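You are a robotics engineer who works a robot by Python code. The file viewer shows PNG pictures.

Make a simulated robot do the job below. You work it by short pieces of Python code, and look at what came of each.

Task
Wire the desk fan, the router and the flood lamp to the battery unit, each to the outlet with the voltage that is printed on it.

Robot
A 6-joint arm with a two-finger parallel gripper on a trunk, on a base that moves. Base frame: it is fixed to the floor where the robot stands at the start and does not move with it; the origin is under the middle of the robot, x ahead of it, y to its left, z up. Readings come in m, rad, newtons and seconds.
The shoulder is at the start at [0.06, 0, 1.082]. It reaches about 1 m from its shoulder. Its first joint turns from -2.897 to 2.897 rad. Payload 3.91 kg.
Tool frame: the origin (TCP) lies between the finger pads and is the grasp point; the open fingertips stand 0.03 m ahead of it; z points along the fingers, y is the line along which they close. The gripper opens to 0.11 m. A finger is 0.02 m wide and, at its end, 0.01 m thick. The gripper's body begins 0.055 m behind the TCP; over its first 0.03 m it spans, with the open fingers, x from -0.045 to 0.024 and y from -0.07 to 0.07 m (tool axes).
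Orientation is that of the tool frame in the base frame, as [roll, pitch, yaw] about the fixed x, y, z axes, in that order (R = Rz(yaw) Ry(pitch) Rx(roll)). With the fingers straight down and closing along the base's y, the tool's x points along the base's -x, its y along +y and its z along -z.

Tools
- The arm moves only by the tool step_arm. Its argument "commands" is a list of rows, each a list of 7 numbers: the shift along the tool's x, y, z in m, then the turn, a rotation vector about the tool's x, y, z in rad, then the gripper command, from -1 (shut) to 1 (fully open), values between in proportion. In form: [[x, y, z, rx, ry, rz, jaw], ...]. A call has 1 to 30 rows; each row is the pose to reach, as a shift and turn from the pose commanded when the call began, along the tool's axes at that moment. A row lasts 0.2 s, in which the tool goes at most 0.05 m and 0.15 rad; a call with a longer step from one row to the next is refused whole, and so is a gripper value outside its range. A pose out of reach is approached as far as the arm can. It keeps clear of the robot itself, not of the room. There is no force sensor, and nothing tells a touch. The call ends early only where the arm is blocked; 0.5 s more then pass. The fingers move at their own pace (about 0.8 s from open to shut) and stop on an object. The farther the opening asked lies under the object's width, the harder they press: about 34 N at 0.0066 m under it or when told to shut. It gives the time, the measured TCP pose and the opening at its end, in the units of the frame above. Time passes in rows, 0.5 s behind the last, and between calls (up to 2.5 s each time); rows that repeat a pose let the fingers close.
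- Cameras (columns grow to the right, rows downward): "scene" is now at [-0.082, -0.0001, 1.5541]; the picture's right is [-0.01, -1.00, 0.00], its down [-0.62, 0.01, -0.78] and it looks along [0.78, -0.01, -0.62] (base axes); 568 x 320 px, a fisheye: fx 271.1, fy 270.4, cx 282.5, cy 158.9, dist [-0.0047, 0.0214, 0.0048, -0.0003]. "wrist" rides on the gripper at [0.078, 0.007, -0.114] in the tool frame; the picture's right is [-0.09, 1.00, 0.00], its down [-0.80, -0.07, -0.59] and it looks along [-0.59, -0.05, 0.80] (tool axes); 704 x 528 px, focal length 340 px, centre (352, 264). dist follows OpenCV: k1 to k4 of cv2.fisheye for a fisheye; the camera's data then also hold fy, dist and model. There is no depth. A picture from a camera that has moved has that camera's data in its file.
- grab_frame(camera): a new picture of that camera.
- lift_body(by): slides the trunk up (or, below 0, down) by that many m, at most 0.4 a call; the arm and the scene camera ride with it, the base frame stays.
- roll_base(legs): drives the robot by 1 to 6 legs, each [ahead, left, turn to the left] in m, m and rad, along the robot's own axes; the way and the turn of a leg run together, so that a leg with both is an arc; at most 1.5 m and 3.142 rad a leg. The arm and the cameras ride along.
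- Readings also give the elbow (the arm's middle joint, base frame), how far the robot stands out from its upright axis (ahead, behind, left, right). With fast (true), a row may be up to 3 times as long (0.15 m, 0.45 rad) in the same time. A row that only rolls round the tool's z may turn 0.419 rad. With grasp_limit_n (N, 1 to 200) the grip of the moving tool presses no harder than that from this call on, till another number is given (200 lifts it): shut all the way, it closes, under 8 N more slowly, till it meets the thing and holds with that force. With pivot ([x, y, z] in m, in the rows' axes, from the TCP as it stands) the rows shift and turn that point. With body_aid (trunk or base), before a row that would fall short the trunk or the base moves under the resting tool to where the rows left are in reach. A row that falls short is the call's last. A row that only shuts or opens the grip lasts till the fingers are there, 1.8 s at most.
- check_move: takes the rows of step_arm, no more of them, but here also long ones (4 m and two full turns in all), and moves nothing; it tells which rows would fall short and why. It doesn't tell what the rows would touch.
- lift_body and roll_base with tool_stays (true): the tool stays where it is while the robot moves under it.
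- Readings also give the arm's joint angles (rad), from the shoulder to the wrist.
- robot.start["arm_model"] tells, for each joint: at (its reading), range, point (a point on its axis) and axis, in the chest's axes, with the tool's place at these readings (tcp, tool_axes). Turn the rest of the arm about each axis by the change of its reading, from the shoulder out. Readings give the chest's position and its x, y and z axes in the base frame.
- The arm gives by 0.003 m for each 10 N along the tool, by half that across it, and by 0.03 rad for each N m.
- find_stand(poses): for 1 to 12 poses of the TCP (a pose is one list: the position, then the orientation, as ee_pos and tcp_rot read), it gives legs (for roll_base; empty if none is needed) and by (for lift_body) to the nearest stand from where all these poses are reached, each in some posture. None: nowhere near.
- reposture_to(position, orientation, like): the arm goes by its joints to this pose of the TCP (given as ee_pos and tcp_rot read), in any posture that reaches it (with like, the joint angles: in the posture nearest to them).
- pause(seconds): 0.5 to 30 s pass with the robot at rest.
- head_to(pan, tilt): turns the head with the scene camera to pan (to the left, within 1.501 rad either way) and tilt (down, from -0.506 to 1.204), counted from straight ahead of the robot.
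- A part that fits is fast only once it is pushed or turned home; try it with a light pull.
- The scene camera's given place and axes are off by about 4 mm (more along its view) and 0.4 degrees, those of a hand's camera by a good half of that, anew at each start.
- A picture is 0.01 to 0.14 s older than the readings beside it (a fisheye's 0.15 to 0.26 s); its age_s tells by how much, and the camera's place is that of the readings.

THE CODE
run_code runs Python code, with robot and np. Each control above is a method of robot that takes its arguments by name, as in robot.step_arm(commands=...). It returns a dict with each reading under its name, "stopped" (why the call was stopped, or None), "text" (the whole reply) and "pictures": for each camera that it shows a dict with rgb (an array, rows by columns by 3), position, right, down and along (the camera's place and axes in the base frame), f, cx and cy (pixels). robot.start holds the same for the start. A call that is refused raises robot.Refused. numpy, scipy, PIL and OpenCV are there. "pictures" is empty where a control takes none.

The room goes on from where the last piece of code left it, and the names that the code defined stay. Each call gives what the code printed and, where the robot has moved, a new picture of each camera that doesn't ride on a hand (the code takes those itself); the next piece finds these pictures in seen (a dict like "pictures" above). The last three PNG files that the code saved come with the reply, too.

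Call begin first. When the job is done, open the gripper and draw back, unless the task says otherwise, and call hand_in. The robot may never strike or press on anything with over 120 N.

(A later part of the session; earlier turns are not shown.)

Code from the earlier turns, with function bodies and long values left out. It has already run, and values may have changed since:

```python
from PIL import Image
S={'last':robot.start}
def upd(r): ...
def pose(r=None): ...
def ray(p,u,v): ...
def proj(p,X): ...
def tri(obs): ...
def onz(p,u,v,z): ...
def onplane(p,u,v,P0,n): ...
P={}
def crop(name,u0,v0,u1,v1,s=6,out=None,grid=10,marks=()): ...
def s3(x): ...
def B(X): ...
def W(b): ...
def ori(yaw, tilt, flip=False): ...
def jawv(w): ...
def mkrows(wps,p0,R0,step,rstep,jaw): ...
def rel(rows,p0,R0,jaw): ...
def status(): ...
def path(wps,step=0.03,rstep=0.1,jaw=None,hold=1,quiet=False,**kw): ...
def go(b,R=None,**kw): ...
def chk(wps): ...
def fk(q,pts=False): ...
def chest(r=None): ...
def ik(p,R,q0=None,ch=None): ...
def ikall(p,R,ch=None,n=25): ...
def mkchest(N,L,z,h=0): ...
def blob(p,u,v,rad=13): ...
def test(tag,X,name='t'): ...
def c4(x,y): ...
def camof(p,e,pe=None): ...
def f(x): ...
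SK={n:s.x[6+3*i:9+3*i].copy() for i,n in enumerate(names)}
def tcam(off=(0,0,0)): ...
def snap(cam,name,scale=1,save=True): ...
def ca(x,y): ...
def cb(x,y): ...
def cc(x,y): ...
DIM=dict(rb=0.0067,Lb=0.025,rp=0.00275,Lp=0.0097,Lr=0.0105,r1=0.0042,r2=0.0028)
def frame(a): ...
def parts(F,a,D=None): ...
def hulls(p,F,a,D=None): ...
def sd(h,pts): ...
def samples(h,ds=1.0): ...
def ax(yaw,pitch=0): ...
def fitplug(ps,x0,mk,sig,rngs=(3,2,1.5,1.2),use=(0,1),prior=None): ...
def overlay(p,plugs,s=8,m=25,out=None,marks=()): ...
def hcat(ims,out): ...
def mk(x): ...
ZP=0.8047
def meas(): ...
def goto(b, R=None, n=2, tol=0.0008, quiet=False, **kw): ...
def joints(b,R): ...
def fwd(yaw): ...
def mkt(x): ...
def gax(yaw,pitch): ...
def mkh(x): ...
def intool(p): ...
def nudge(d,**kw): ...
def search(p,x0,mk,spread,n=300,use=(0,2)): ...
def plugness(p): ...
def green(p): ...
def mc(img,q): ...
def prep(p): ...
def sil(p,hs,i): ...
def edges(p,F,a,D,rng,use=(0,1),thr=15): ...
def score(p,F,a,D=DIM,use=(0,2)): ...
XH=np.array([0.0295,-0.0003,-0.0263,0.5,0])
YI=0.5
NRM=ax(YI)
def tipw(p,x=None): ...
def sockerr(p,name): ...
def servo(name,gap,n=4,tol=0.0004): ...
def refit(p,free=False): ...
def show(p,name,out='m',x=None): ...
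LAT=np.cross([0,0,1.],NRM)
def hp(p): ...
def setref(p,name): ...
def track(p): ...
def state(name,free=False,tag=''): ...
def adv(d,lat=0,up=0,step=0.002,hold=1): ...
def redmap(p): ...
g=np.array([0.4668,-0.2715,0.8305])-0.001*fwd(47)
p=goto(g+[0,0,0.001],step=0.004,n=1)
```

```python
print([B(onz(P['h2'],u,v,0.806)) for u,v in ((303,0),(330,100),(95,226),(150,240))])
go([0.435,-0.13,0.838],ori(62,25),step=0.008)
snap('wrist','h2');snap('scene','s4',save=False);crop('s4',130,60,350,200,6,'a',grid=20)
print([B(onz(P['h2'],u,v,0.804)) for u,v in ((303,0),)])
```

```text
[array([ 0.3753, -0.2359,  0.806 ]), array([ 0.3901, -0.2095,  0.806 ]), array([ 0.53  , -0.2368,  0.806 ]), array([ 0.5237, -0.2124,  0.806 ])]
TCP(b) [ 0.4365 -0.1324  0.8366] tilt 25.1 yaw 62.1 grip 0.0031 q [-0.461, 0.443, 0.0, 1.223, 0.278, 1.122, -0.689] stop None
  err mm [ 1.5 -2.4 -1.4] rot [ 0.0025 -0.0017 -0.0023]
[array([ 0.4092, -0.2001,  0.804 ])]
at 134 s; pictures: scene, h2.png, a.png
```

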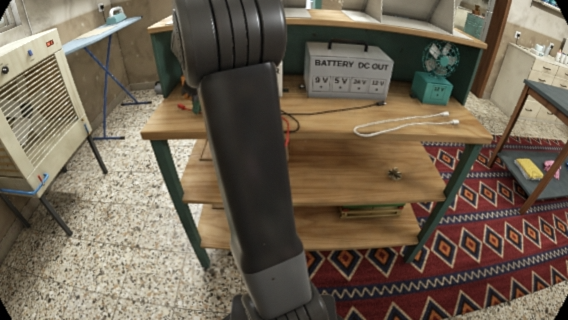

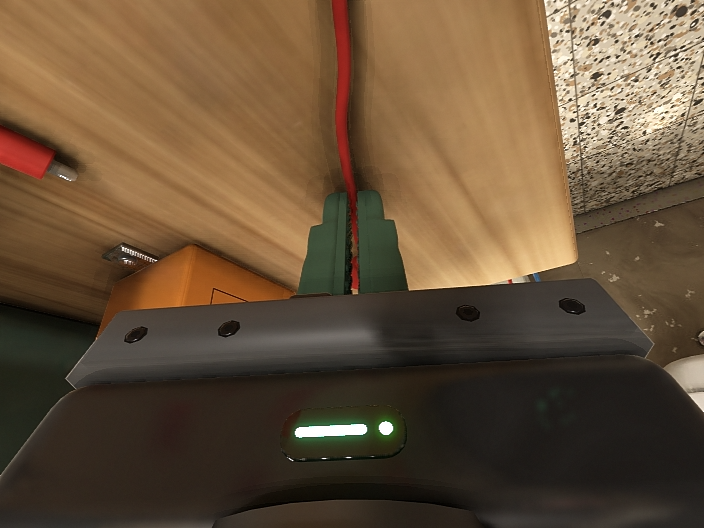

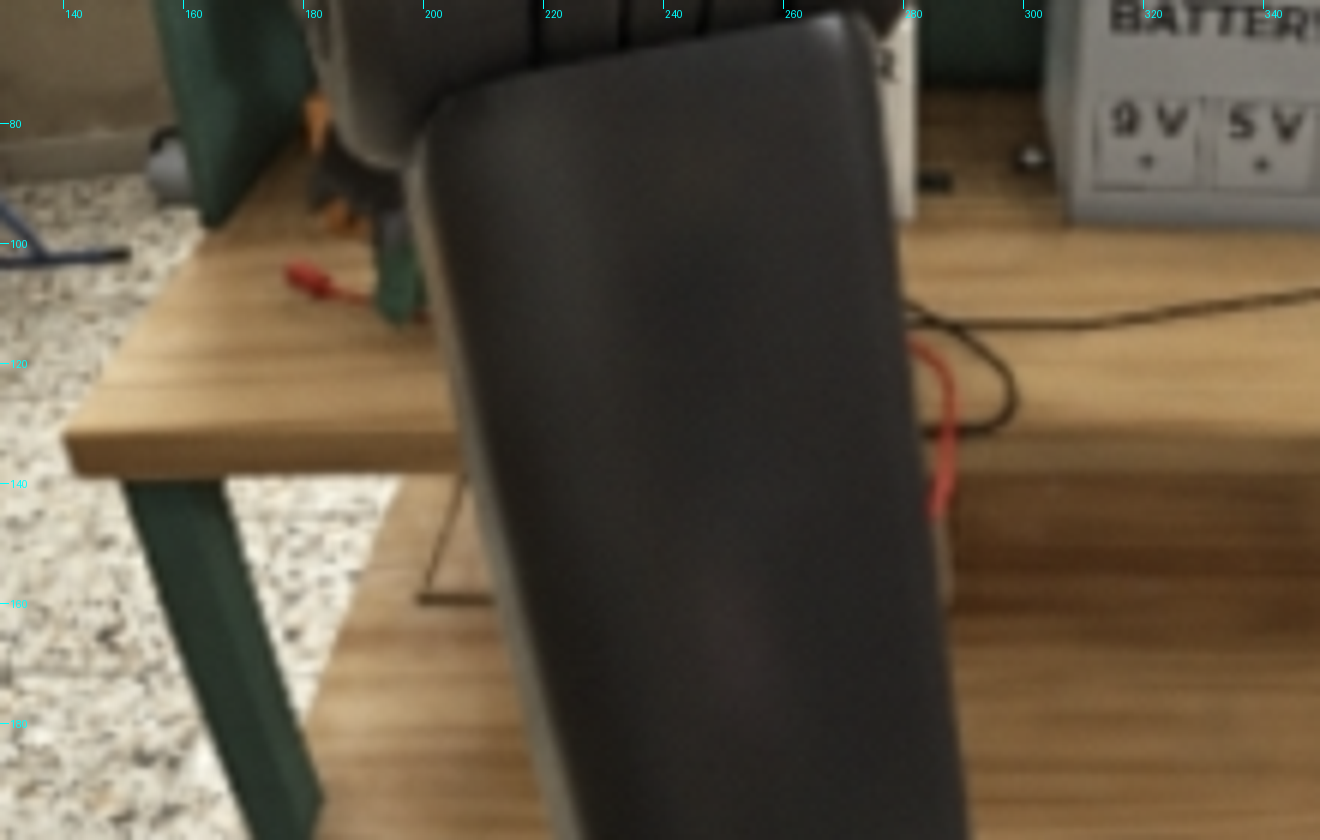

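```python
print([B(onz(P['s4'],130+x/6-.5,60+y/6-.5,ZP)) for x,y in ((295,270),(330,290))])
nudge([0,0,-0.005],step=0.003)
nudge([0,0,0],jaw=jawv(0.014),hold=6)
snap('wrist','h1',save=False);upd(robot.pause(seconds=1.5));snap('wrist','h2',save=False)
Image.fromarray(np.hstack([P['h1']['rgb'][:310],P['h2']['rgb'][:310]])).save('d1.png')
```

```text
[array([ 0.4996, -0.0472,  0.8047]), array([ 0.4762, -0.0748,  0.8047])]
TCP(b) [ 0.4367 -0.132   0.8319] tilt 25.1 yaw 62.1 grip 0.0031 q [-0.461, 0.447, 0.0, 1.234, 0.281, 1.11, -0.693] stop None
  err mm [ 1.7 -2.  -1.1] rot [ 0.0025 -0.0017 -0.0023]
TCP(b) [ 0.4368 -0.1321  0.8319] tilt 25.1 yaw 62.2 grip 0.014 q [-0.461, 0.445, 0.0, 1.234, 0.279, 1.11, -0.693] stop None
  err mm [ 1.8 -2.1 -1.1] rot [ 0.0017 -0.0017 -0.0041]
at 139 s; pictures: scene, d1.png
```

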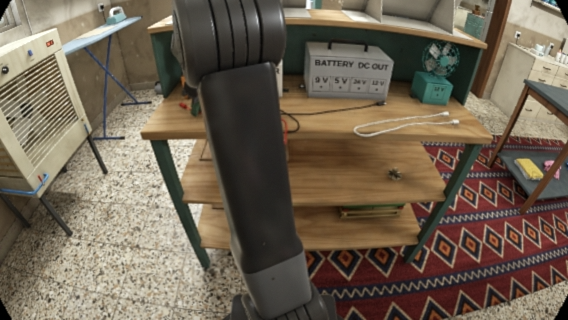

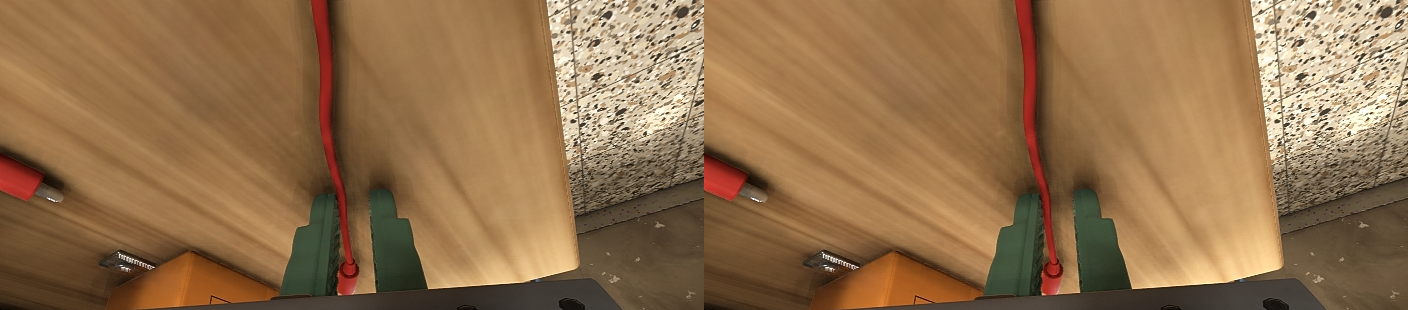

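```python
nudge([0,0,0.03],step=0.008,quiet=True)
go([0.45,-0.10,0.865],ori(55,30),jaw=jawv(0.04),hold=3)
p=snap('wrist','h1',1.5)
print([B(onz(P['h2'],u,v,ZP)) for u,v in ((349,269),)])
```

```text
TCP(b) [ 0.451  -0.1033  0.8603] tilt 30.1 yaw 55.0 grip 0.0402 q [-0.501, 0.443, 0.0, 1.18, 0.262, 1.051, -0.525] stop None
  err mm [ 1.  -3.3 -4.7] rot [ 0.0008 -0.0024  0.0003]
[array([ 0.4748, -0.0769,  0.8047])]
at 141 s; pictures: scene, h1.png
```

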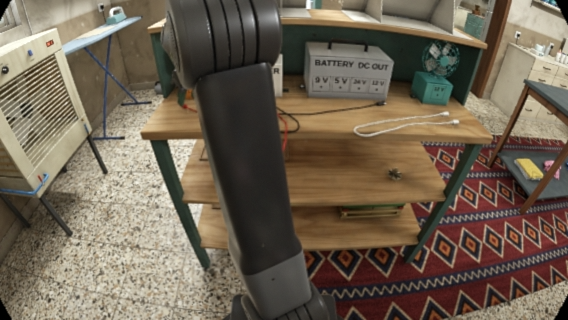

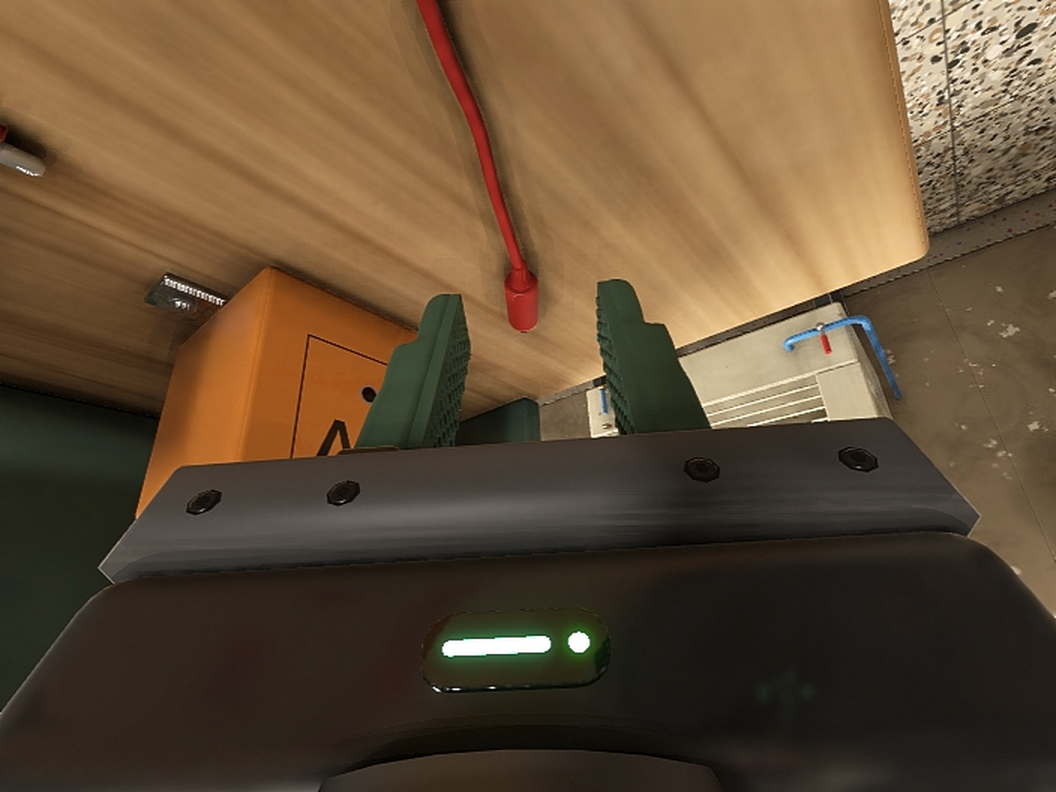

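```python
X,res=tri([(P['w2'],635,289),(P['w1'],467,243),(P['w0'],298,177)]);print('led corner',B(X),res)
print('lamp top',B(onplane(P['w3'],366,243,SK['lamp'],NRM)))
S['col']='red'
def locate(p,u,v,yaw,spread=12):
    # (u,v): pixel of the body's middle
    c=B(onz(p,u,v,ZP));x0=np.r_[c+0.013*fwd(yaw),yaw,0]
    x=search(p,x0,mkt,[.005,.005,0,spread,0])
    x,sg,c=fitplug([p],x,mkt,[.003,.003,.0003,5,.5],use=(0,2),rngs=(2,1.5,1.2));print('plug',x,sg,round(c,3));return x
XT=locate(P['h1'],348,200,53);overlay(P['h1'],[mkt(XT)],s=10,m=20,out='a2');
```

```text
led corner [ 0.5563 -0.1336  0.9214] [array([-0.5,  1.5]), array([-1.1,  0.5]), array([ 1. , -1.6])]
lamp top [ 0.5364 -0.0961  0.8768]
plug [ 0.4924 -0.0554  0.8045 52.6031 -0.3078] [0.0003 0.0004 0.0003 0.3545 0.4392] 0.064
at 141 s; pictures: a2.png
```

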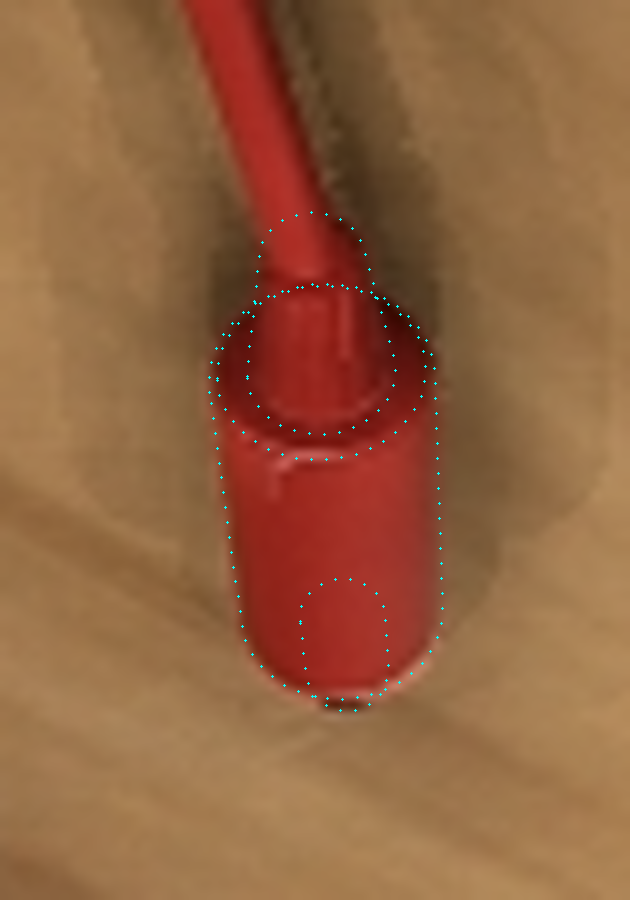

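```python
FW=0.0265;ZG=0.8312
def gpos(x,yaw=None):
    yaw=x[3] if yaw is None else yaw
    c=np.array([x[0],x[1],0])-0.018*fwd(x[3])
    return c-(FW-0.018)*fwd(yaw)+0.0005*fwd(yaw+90)+[0,0,ZG]
def relocate(p,x):
    x=search(p,[x[0],x[1],ZP,x[3],0],mkt,[.003,.003,0,5,0],n=100)
    x,sg,c=fitplug([p],x,mkt,[.003,.003,.0003,5,.5],use=(0,2),rngs=(2,1.5,1.2));print('plug',x,round(c,3));return x
def descend(x,yaw=None,w=0.026):
    y=x[3] if yaw is None else yaw
    go(gpos(x,y)+[0,0,0.03],ori(y,30),jaw=jawv(w),step=0.015,quiet=True)
    p=goto(gpos(x,y)+[0,0,0.016],step=0.008,n=1);x=relocate(p,x)
    p=goto(gpos(x,y)+[0,0,0.004],step=0.005,n=1)
    p=goto(gpos(x,y),step=0.003,n=1)
    h=ZP-p['tcp'][0][2];xx=relocate(p,x);F=B(mkt(xx)[0]-p['tcp'][0]);print('fwd %.1f lat %.1f h %.1f'%(F@fwd(y)*1e3,F@fwd(y+90)*1e3,h*1e3))
    return p,xx
def grip():
    global XH
    nudge([0,0,0],jaw=-1,hold=8,grasp_limit_n=40,quiet=True)
    p=snap('wrist','h1',save=False);h=ZP-p['tcp'][0][2];q=intool(p)
    x=search(q,[FW,-0.0005,h,0,0],mkh,[.007,.001,0,3,0])
    XH,sg,c=fitplug([q],x,mkh,[.004,.002,.0003,6,.5],use=(0,2),rngs=(2,1.5,1.2));print('held',XH,round(c,3),'grip',S['last']['grip_width'],'h',h)
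    return overlay(q,[mkh(XH)],s=10,m=15)
p,XT=descend(XT);im0=overlay(p,[mkt(XT)],s=10,m=15)
hcat([im0,grip()],'g1')
```

```text
at [ 0.4747 -0.0764  0.8474] err [-1.3 -0.3  0.2] bias [ 1.1 -2.4 -1.9] grip 0.0276 q [-0.532, 0.522, 0.0, 1.114, 0.225, 1.026, -0.447]
plug [ 0.4927 -0.0558  0.8046 52.3886 -0.1365] 0.037
at [ 0.4769 -0.0771  0.8355] err [ 0.8 -0.6  0.3] bias [ 1.1 -2.4 -1.9] grip 0.0276 q [-0.531, 0.532, 0.0, 1.129, 0.227, 0.998, -0.456]
at [ 0.4765 -0.0763  0.8313] err [0.4 0.2 0.1] bias [ 0.5 -2.5 -0.6] grip 0.0308 q [-0.532, 0.534, 0.0, 1.141, 0.229, 0.984, -0.459]
plug [ 0.492  -0.0557  0.8046 52.1185 -0.1663] 0.045
fwd 25.7 lat 0.1 h -26.6
held [ 0.0269 -0.0009 -0.0275 -0.172   0.1932] 0.056 grip 0.0116 h -0.02757870988788569
at 150 s; pictures: scene, g1.png
```

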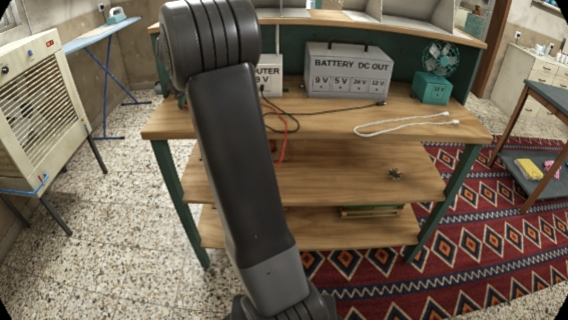

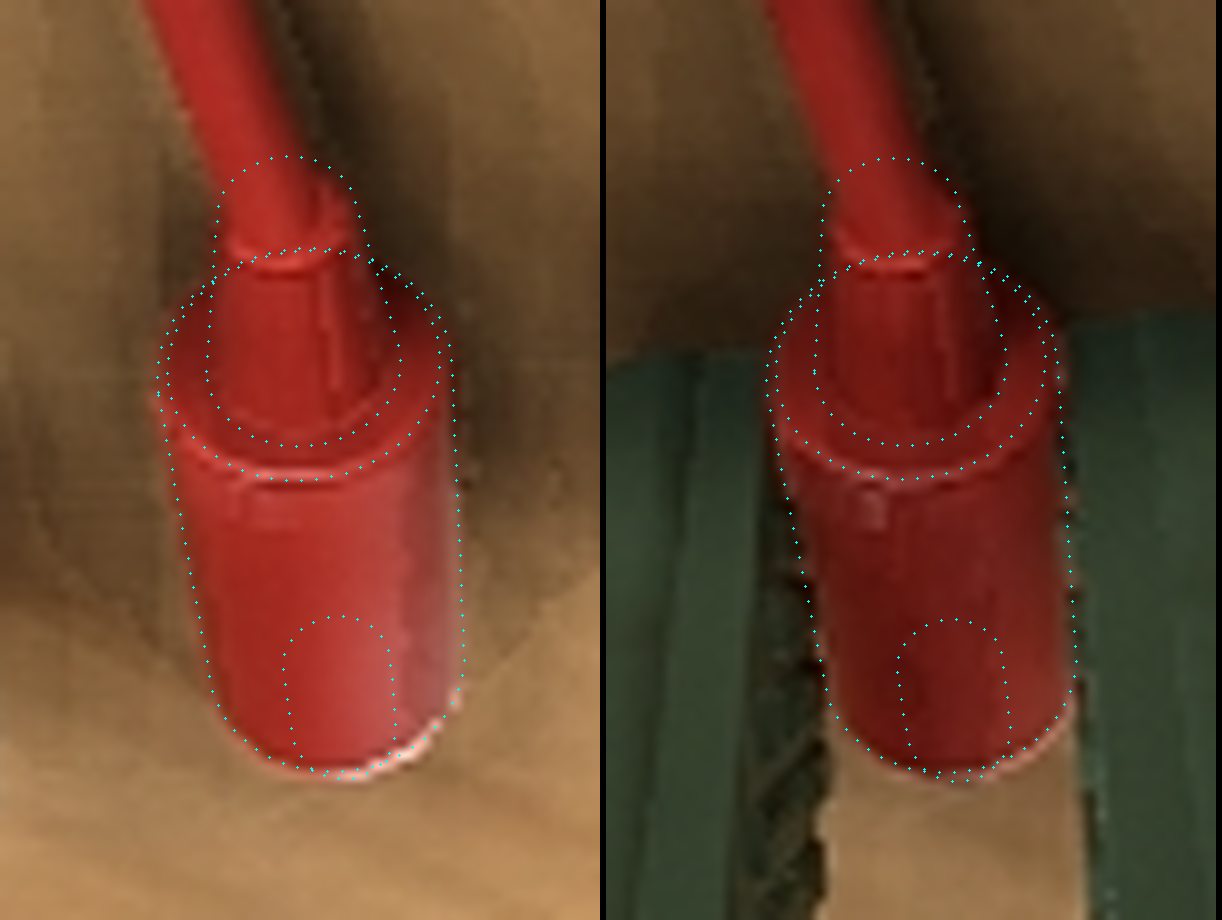

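```python
def carry_fit(hprior):
    global XH
    p=snap('wrist','h2',save=False);q=intool(p)
    x0=XH.copy();x0[0]+=(XH[2]-hprior)*1.8;x0[2]=hprior;x0[4]=0
    xf,sg,c=fitplug([q],x0,mkh,[.004,.002,.003,6,6],use=(0,2),rngs=(2.5,1.5,1.2));print('free',xf,sg,round(c,3))
    XH,sg,c=fitplug([q],x0,mkh,[.004,.002,.0002,6,.7],use=(0,2),rngs=(2.5,1.5,1.2));print('held',XH,round(c,3))
    return p
def standoff(name,gap):
    R=ori(YI-XH[3],30-XH[4]);F,a,D=mkh(XH)
    return B(SK[name]-NRM*gap-R@(F+a*D['Lp'])),R
nudge([-0.008,-0.005,0.03],step=0.008,quiet=True)
b,R=standoff('lamp',0.035);print(b)
go(b-S['bias'],R,step=0.01,rstep=0.06,hold=2)
p=carry_fit(-0.0267)
p=servo('lamp',0.024,n=2);p=servo('lamp',0.014,n=3);show(p,'lamp','g2');Image.fromarray(p['rgb']).save('w.png')
```

```text
[ 0.4652 -0.0967  0.8651]
TCP(b) [ 0.4666 -0.0974  0.8643] tilt 30.1 yaw 0.9 grip 0.0116 q [-0.677, 0.489, 0.0, 1.216, -0.363, 1.04, 0.792] stop None
  err mm [ 1.9 -3.3 -1.4] rot [-0.0013 -0.0058 -0.0033]
free [ 0.0301 -0.0007 -0.0291  0.4319  1.1876] [0.0012 0.0001 0.0006 0.3014 0.7288] 0.052
held [ 0.026  -0.0005 -0.0268  0.5285 -0.5065] 0.084
gap 35.1  lat -1.5  up 0.7 blob [358.1 261.2] [ 9.2 10.2] ang [ 0.7 -0.4] sock [ 0.5364 -0.0978  0.8378]
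gap 22.9  lat 0.1  up 1.4 blob [359.6 253.7] [ 9.7 10.6] ang [ 0.9 -0.3] sock [ 0.5364 -0.0962  0.8399]
gap 22.9  lat 0.1  up 1.4 blob [359.6 253.7] [ 9.7 10.6] ang [ 0.9 -0.3] sock [ 0.5364 -0.0962  0.8399]
gap 14.8  lat -1.0  up -1.2 blob [356.7 243.7] [ 9.8 11.1] ang [ 0.9 -0.4] sock [ 0.5364 -0.0968  0.8378]
gap 14.8  lat 0.2  up -1.0 blob [358.8 243.8] [ 9.8 11.1] ang [ 0.8 -0.3] sock [ 0.5364 -0.0973  0.8386]
at 158 s; pictures: scene, g2.png, w.png
```

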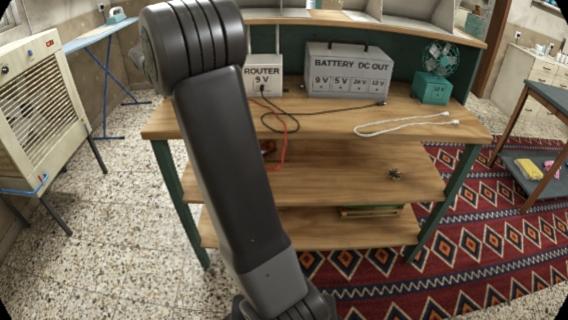

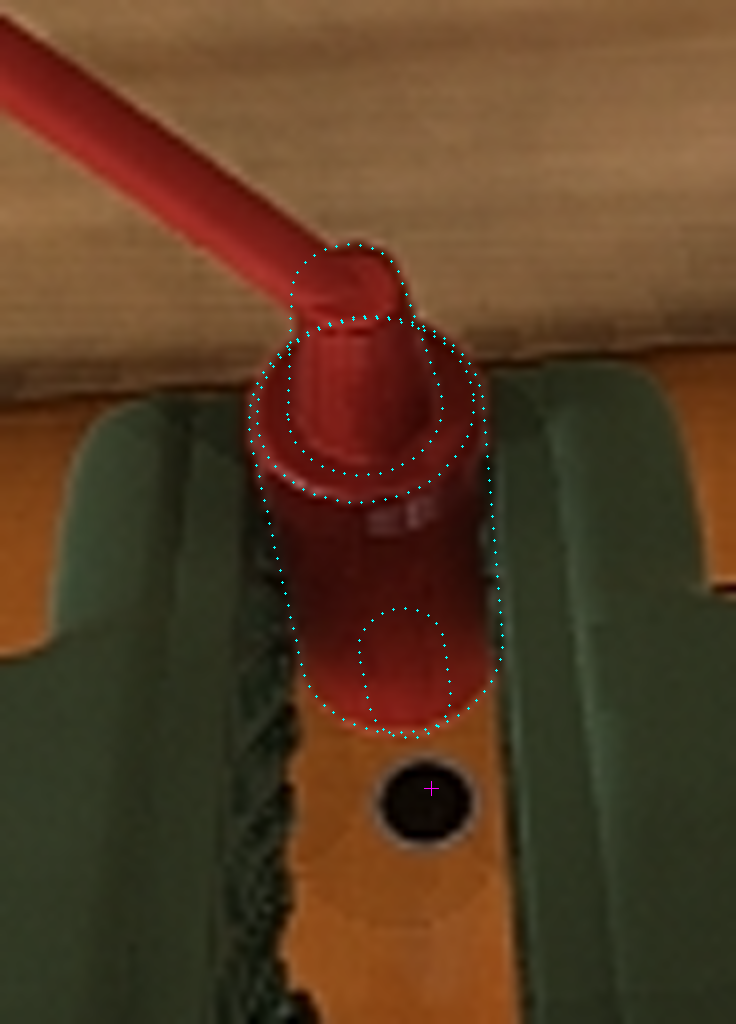

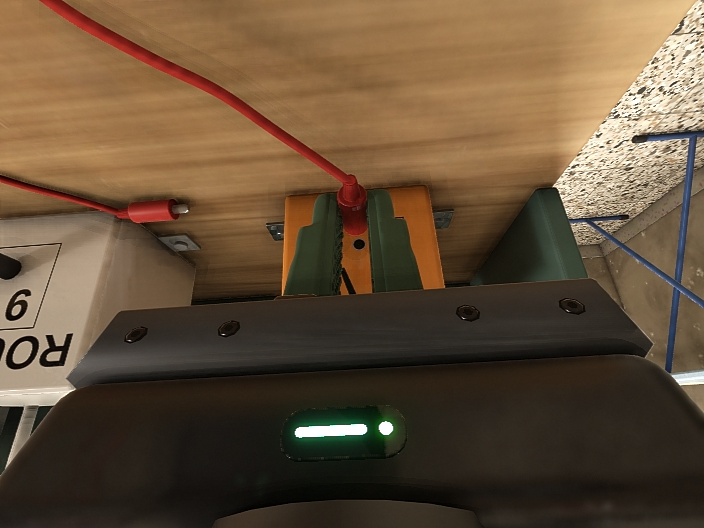

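```python
def state(name,tag=''):
    p=snap('wrist','sv',save=False);Xs,d,c=track(p);T,aw=tipw(p);e=Xs-T
    x,sg,c2=fitplug([intool(p)],XH,mkh,[.003,.002,.0005,6,3],use=(0,2),rngs=(2.5,1.5,1.2))
    cg=(S['ref'][0]-(S['cmd'][0]+S['cmd'][1]@(mkh(XH)[0]+mkh(XH)[1]*DIM['Lp'])))@NRM
    print(tag,'cmdgap %.1f gap %.1f lat %.1f up %.1f'%(cg*1e3,e@NRM*1e3,e@LAT*1e3,e[2]*1e3),'trk',d.round(1),round(c,3),'| plug',(x[:3]*1e3).round(1),x[3:].round(1),'pitch %.1f'%np.degrees(np.arcsin(aw[2])),S['last']['grip_width'])
    S['cg']=cg;S['xn']=x
    return p,np.array([e@NRM,e@LAT,e[2]])
def approach(name):
    print('ref pts',setref(P['sv'],name));p,e=state(name)
    for tgt in (0.009,0.005,0.003):
        adv(max(e[0]-tgt,0),.6*e[1],.6*e[2]);p,e=state(name)
    for i in range(3):
        if np.abs(e[1:]).max()<0.0007:break
        adv(0,.6*e[1],.6*e[2]);p,e=state(name)
    S['off']=S['cg']-e[0]
    return p,e
def push(name,e):
    x0=S['xn'].copy()
    for i in range(12):
        adv(0.004 if i==0 else 0.0025);p,e=state(name);lag=e[0]+S['off']-S['cg']
        if abs(S['xn'][0]-x0[0])>.002 or abs(S['xn'][4]-x0[4])>4:print('slip');break
        if lag>0.0055:print('stopped, lag %.1f'%(lag*1e3));break
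    return p,e
p,e=approach('lamp');im0=show(p,'lamp',None)
if np.abs(e[1:]).max()<0.001:
    p,e=push('lamp',e)
hcat([im0,show(p,'lamp',None)],'g3')
```

```text
ref pts 1735
 cmdgap 16.3 gap 14.8 lat 0.2 up -1.0 trk [-0. -0.  0.] 0.0 | plug [ 26.4  -0.6 -27.2] [ 0.3 -0.7] pitch -0.3 0.0116
 cmdgap 10.5 gap 10.1 lat 0.3 up 1.1 trk [ 0.3 -0.7 -1.2] 0.007 | plug [ 26.2  -0.6 -27.1] [ 0.3 -0.8] pitch -0.4 0.0116
 cmdgap 5.4 gap 5.0 lat -0.7 up 0.7 trk [ 0.2 -0.1 -0.1] 0.011 | plug [ 26.4  -0.6 -27.3] [ 0.3 -0.9] pitch -0.4 0.0116
 cmdgap 3.4 gap 2.4 lat -0.3 up 0.8 trk [-0.4  0.9  0.7] 0.017 | plug [ 26.5  -0.4 -27.4] [ 0.4 -0.9] pitch -0.3 0.0116
 cmdgap 3.4 gap 2.4 lat 0.8 up -0.2 trk [0.4 1.1 0.7] 0.018 | plug [ 26.5  -0.5 -27.4] [ 0.3 -0.6] pitch -0.3 0.0116
 cmdgap 3.4 gap 2.4 lat 0.7 up -0.1 trk [0.3 1.1 0.7] 0.018 | plug [ 26.6  -0.5 -27.4] [ 0.4 -0.6] pitch -0.3 0.0116
 cmdgap 3.4 gap 2.2 lat -0.2 up 0.3 trk [-0.5  0.8  0.6] 0.019 | plug [ 26.3  -0.5 -27.3] [ 0.5 -0.6] pitch -0.4 0.0116
 cmdgap -0.6 gap -2.6 lat -1.1 up 0.8 trk [0.8 1.  1.4] 0.024 | plug [ 26.1  -0.7 -27.3] [-0.  -1.4] pitch -0.5 0.0116
 cmdgap -3.1 gap -3.7 lat -0.3 up -0.1 trk [ 0.4  1.1 -0.1] 0.024 | plug [ 25.2  -0.8 -27.1] [ 0.  -2.2] pitch -0.8 0.0116
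 cmdgap -5.6 gap -4.9 lat -0.3 up -0.7 trk [ 0.5 -1.  -0.4] 0.027 | plug [ 25.3  -0.8 -27.2] [ 0.  -2.3] pitch -0.9 0.0116
 cmdgap -8.1 gap -6.1 lat -0.3 up -0.7 trk [ 0.2  1.  -1. ] 0.027 | plug [ 25.8  -0.4 -27.4] [ 0.3 -2.3] pitch -1.1 0.0116
 cmdgap -10.6 gap -9.0 lat -0.3 up -1.0 trk [ 0.1  0.3 -2.1] 0.027 | plug [ 25.2  -1.  -27.1] [-0.4 -2.3] pitch -1.0 0.0116
 cmdgap -13.1 gap -9.9 lat -0.3 up -1.5 trk [ 0.3  0.4 -1.1] 0.028 | plug [ 26.4  -0.1 -27. ] [ 1.1 -0.8] pitch -1.1 0.0116
 cmdgap -15.6 gap -10.2 lat -0.3 up -1.2 trk [ 0.9  0.7 -1.1] 0.028 | plug [ 26.9   0.  -27. ] [1.3 0.1] pitch -1.5 0.0116
stopped, lag 6.7
at 168 s; pictures: scene, g3.png
```

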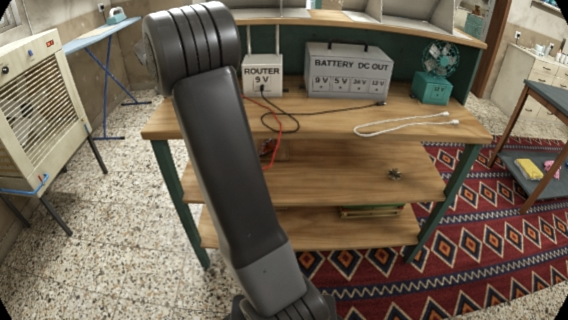

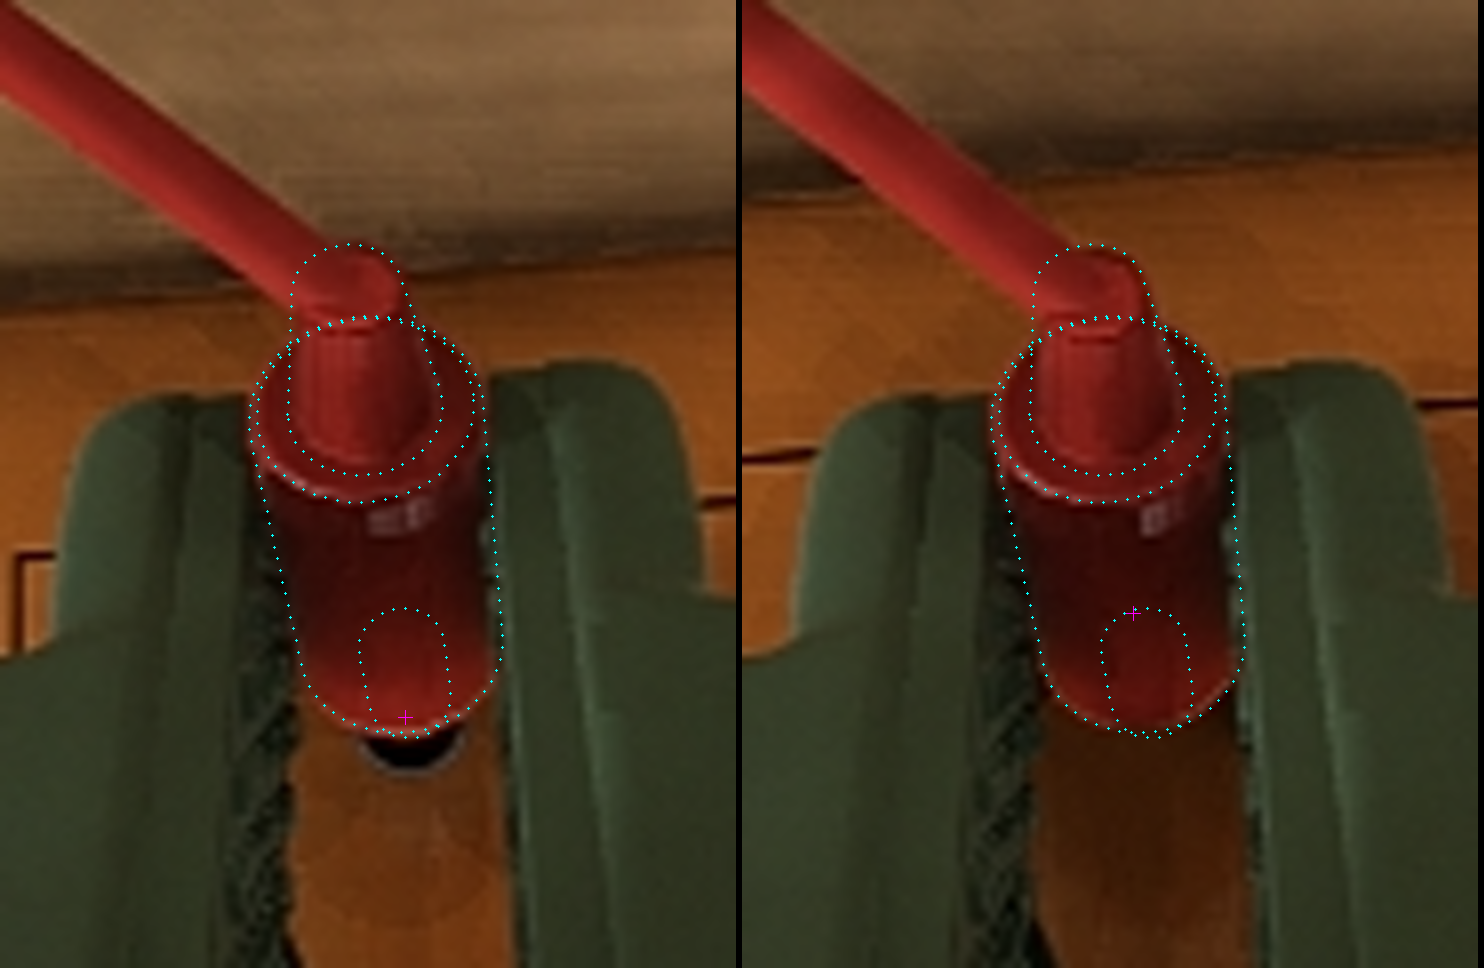

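```python
def pulltest(name,e):
    g0=e[0];neutral=g0+S['off']
    adv(S['cg']-neutral);p,e1=state(name,'relax')
    adv(-0.0013);p,e2=state(name,'pull')
    adv(0.0055);p,e3=state(name,'press')
    adv(-0.0035);p,e4=state(name,'rest')
    return e2[0]-g0
def release():
    nudge([0,0,0],jaw=jawv(0.028),hold=5,quiet=True)
    nudge([-0.012,0,0.032],step=0.006,quiet=True)
print(pulltest('lamp',e));release()
go([0.45,-0.19,0.89],ori(50,25),jaw=jawv(0.11),step=0.02,hold=2)
p=snap('wrist','v1',2)
```

```text
relax cmdgap -8.9 gap -10.3 lat -0.4 up -0.9 trk [ 1.  -0.3 -0.6] 0.028 | plug [ 25.6  -1.3 -26.9] [-1.1 -1.5] pitch -0.6 0.0116
pull cmdgap -7.6 gap -10.1 lat -0.3 up -0.8 trk [ 0.   1.2 -0.5] 0.027 | plug [ 24.7  -1.1 -26.8] [-0.5 -2.4] pitch -0.3 0.0116
press cmdgap -13.1 gap -10.1 lat -0.3 up -0.9 trk [ 1.5  0.1 -1.6] 0.027 | plug [ 26.8  -0.  -27. ] [ 1.3 -0.1] pitch -1.0 0.0116
rest cmdgap -9.6 gap -10.2 lat -0.3 up -0.8 trk [ 0.6 -0.1 -0.6] 0.028 | plug [ 25.3  -1.  -27.1] [-0.5 -2.1] pitch -0.6 0.0116
8.206726325933611e-05
TCP(b) [ 0.4524 -0.1891  0.8897] tilt 25.3 yaw 50.0 grip 0.1097 q [-0.372, 0.386, 0.0, 1.164, 0.22, 1.206, -0.531] stop None
  err mm [ 2.4  0.9 -0.3] rot [ 0.0022 -0.0057 -0.0008]
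at 177 s; pictures: scene, v1.png
```

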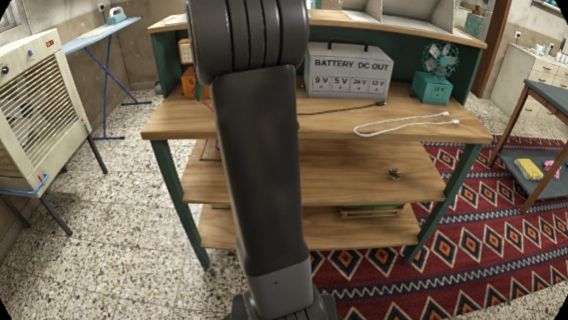

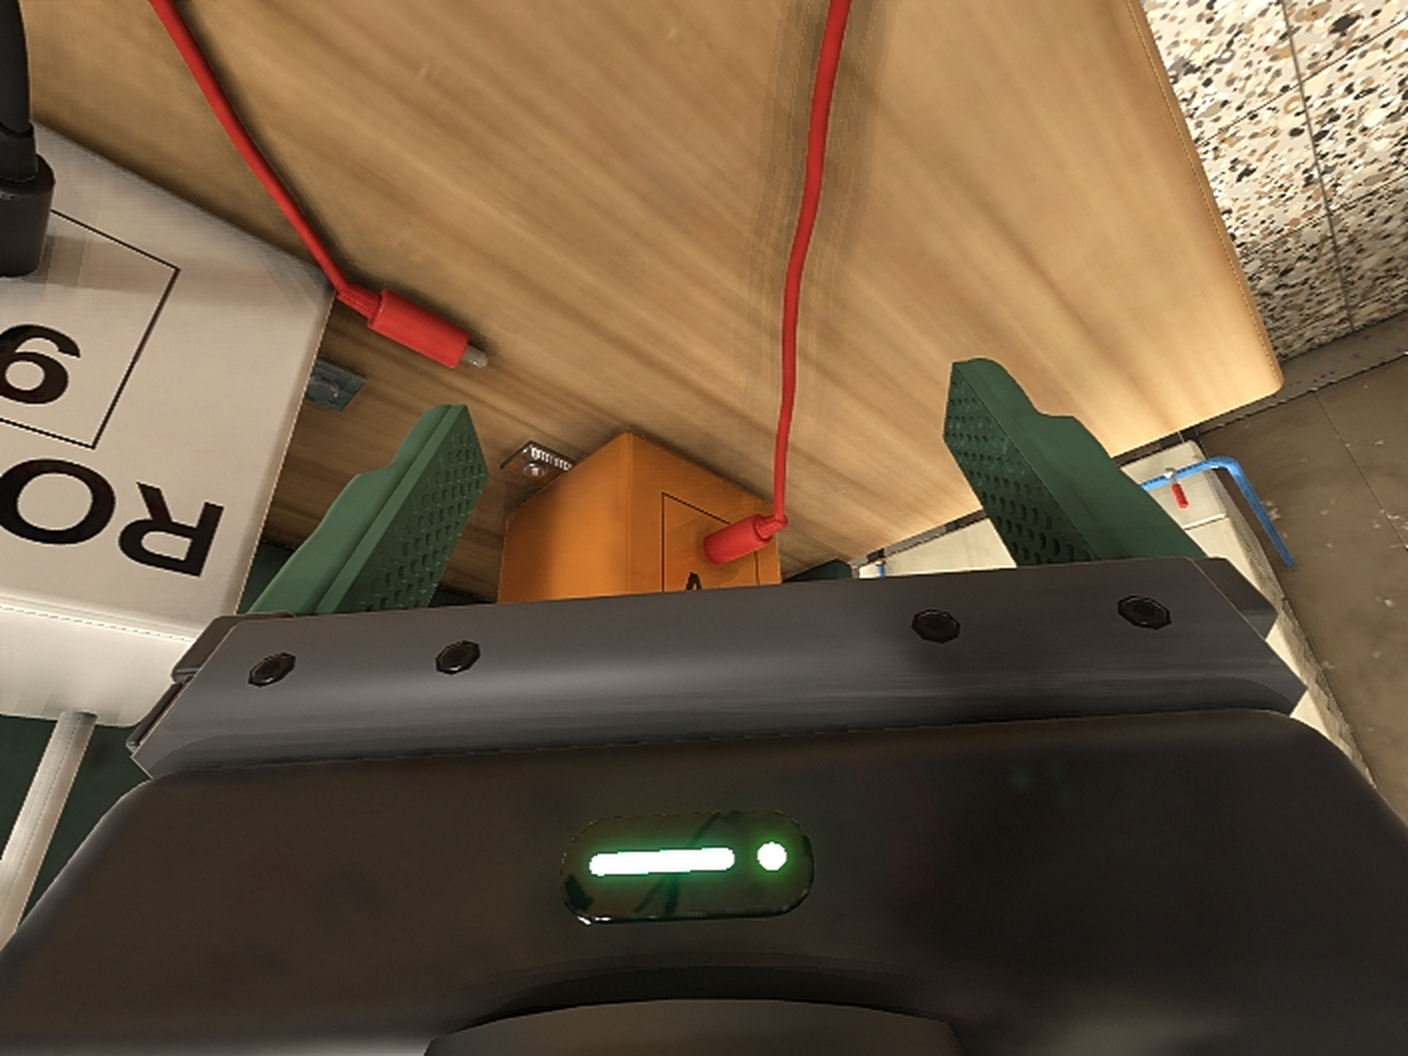

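```python
overlay(P['v1'],[(SK['lamp'],NRM,DIM)],s=10,m=15,out='v1o')
print([B(onz(P['v1'],u/2,v/2,0.801)) for u,v in ((160,5),(215,100),(270,185),(315,250),(338,288))])
go([0.475,-0.275,0.89],ori(22,30),jaw=jawv(0.05),step=0.02,hold=2)
p=snap('wrist','v2',2)
```

```text
[array([ 0.4934, -0.2983,  0.801 ]), array([ 0.5068, -0.2858,  0.801 ]), array([ 0.5208, -0.2707,  0.801 ]), array([ 0.5335, -0.2559,  0.801 ]), array([ 0.5428, -0.2464,  0.801 ])]
TCP(b) [ 0.4785 -0.2765  0.8888] tilt 30.3 yaw 21.9 grip 0.0504 q [-0.265, 0.34, 0.0, 1.278, 0.073, 1.004, -0.129] stop None
  err mm [ 3.5 -1.5 -1.2] rot [-0.0019 -0.0044  0.0029]
at 178 s; pictures: scene, v1o.png, v2.png
```

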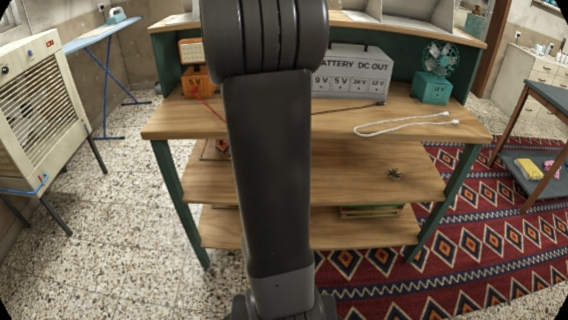

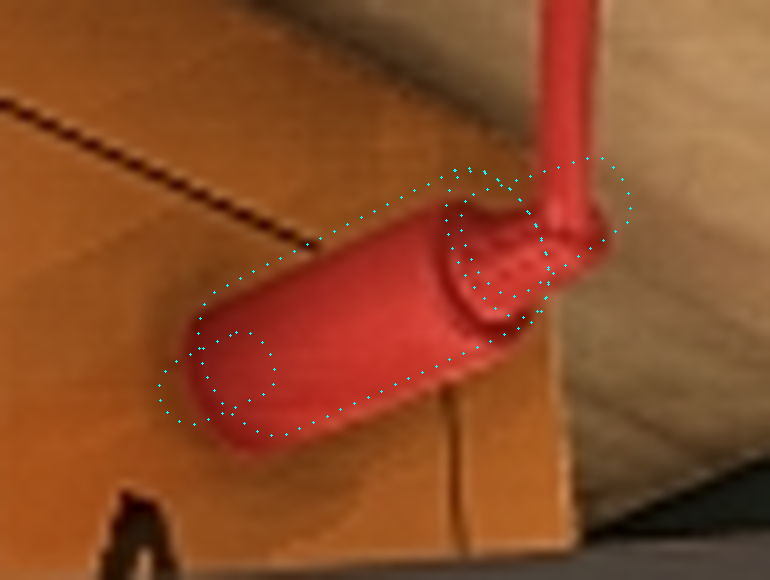

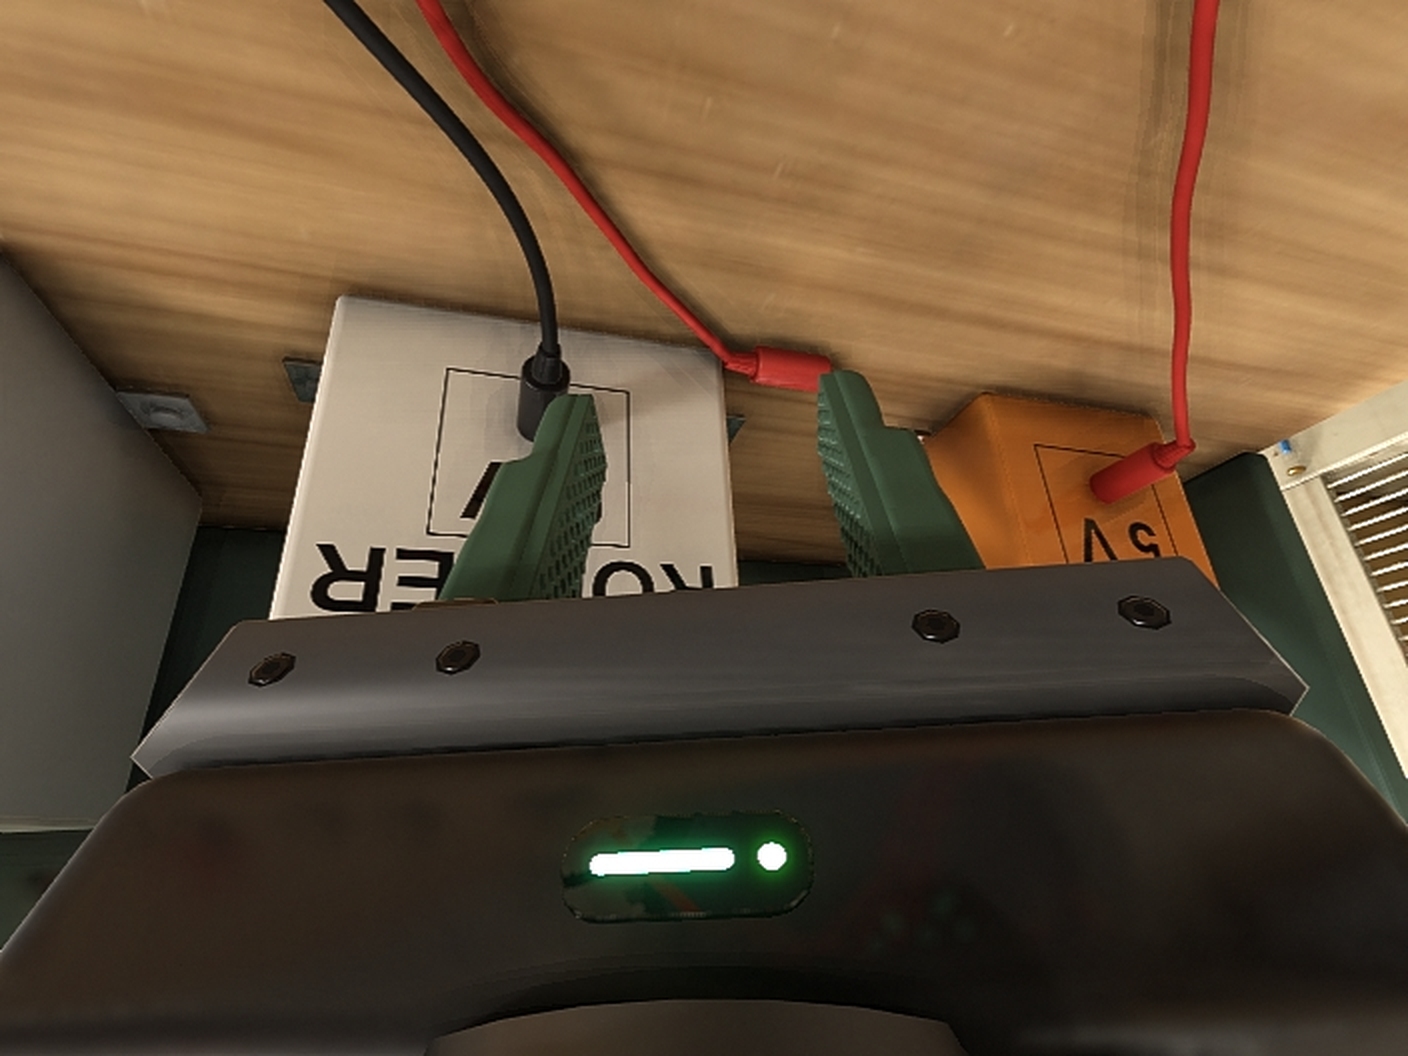

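```python
go([0.42,-0.32,0.95],ori(0,5),jaw=jawv(0.11),step=0.03,hold=2)
p=snap('wrist','v3',2)
go([0.42,-0.25,0.95],ori(-10,5),step=0.03,hold=2)
p=snap('wrist','v4',2)
```

```text
TCP(b) [ 0.4202 -0.3217  0.9507] tilt 5.1 yaw 0.1 grip 0.1095 q [-0.239, 0.372, 0.0, 1.009, -0.017, 1.677, 0.244] stop None
  err mm [ 0.2 -1.7  0.7] rot [-0.0007 -0.0017 -0.0016]
TCP(b) [ 0.4211 -0.2509  0.9521] tilt 5.3 yaw -9.8 grip 0.1095 q [-0.387, 0.405, 0.0, 0.962, -0.044, 1.696, 0.56] stop None
  err mm [ 1.1 -0.9  2.1] rot [-0.0009 -0.0047 -0.0031]
at 181 s; pictures: scene, v3.png, v4.png
```

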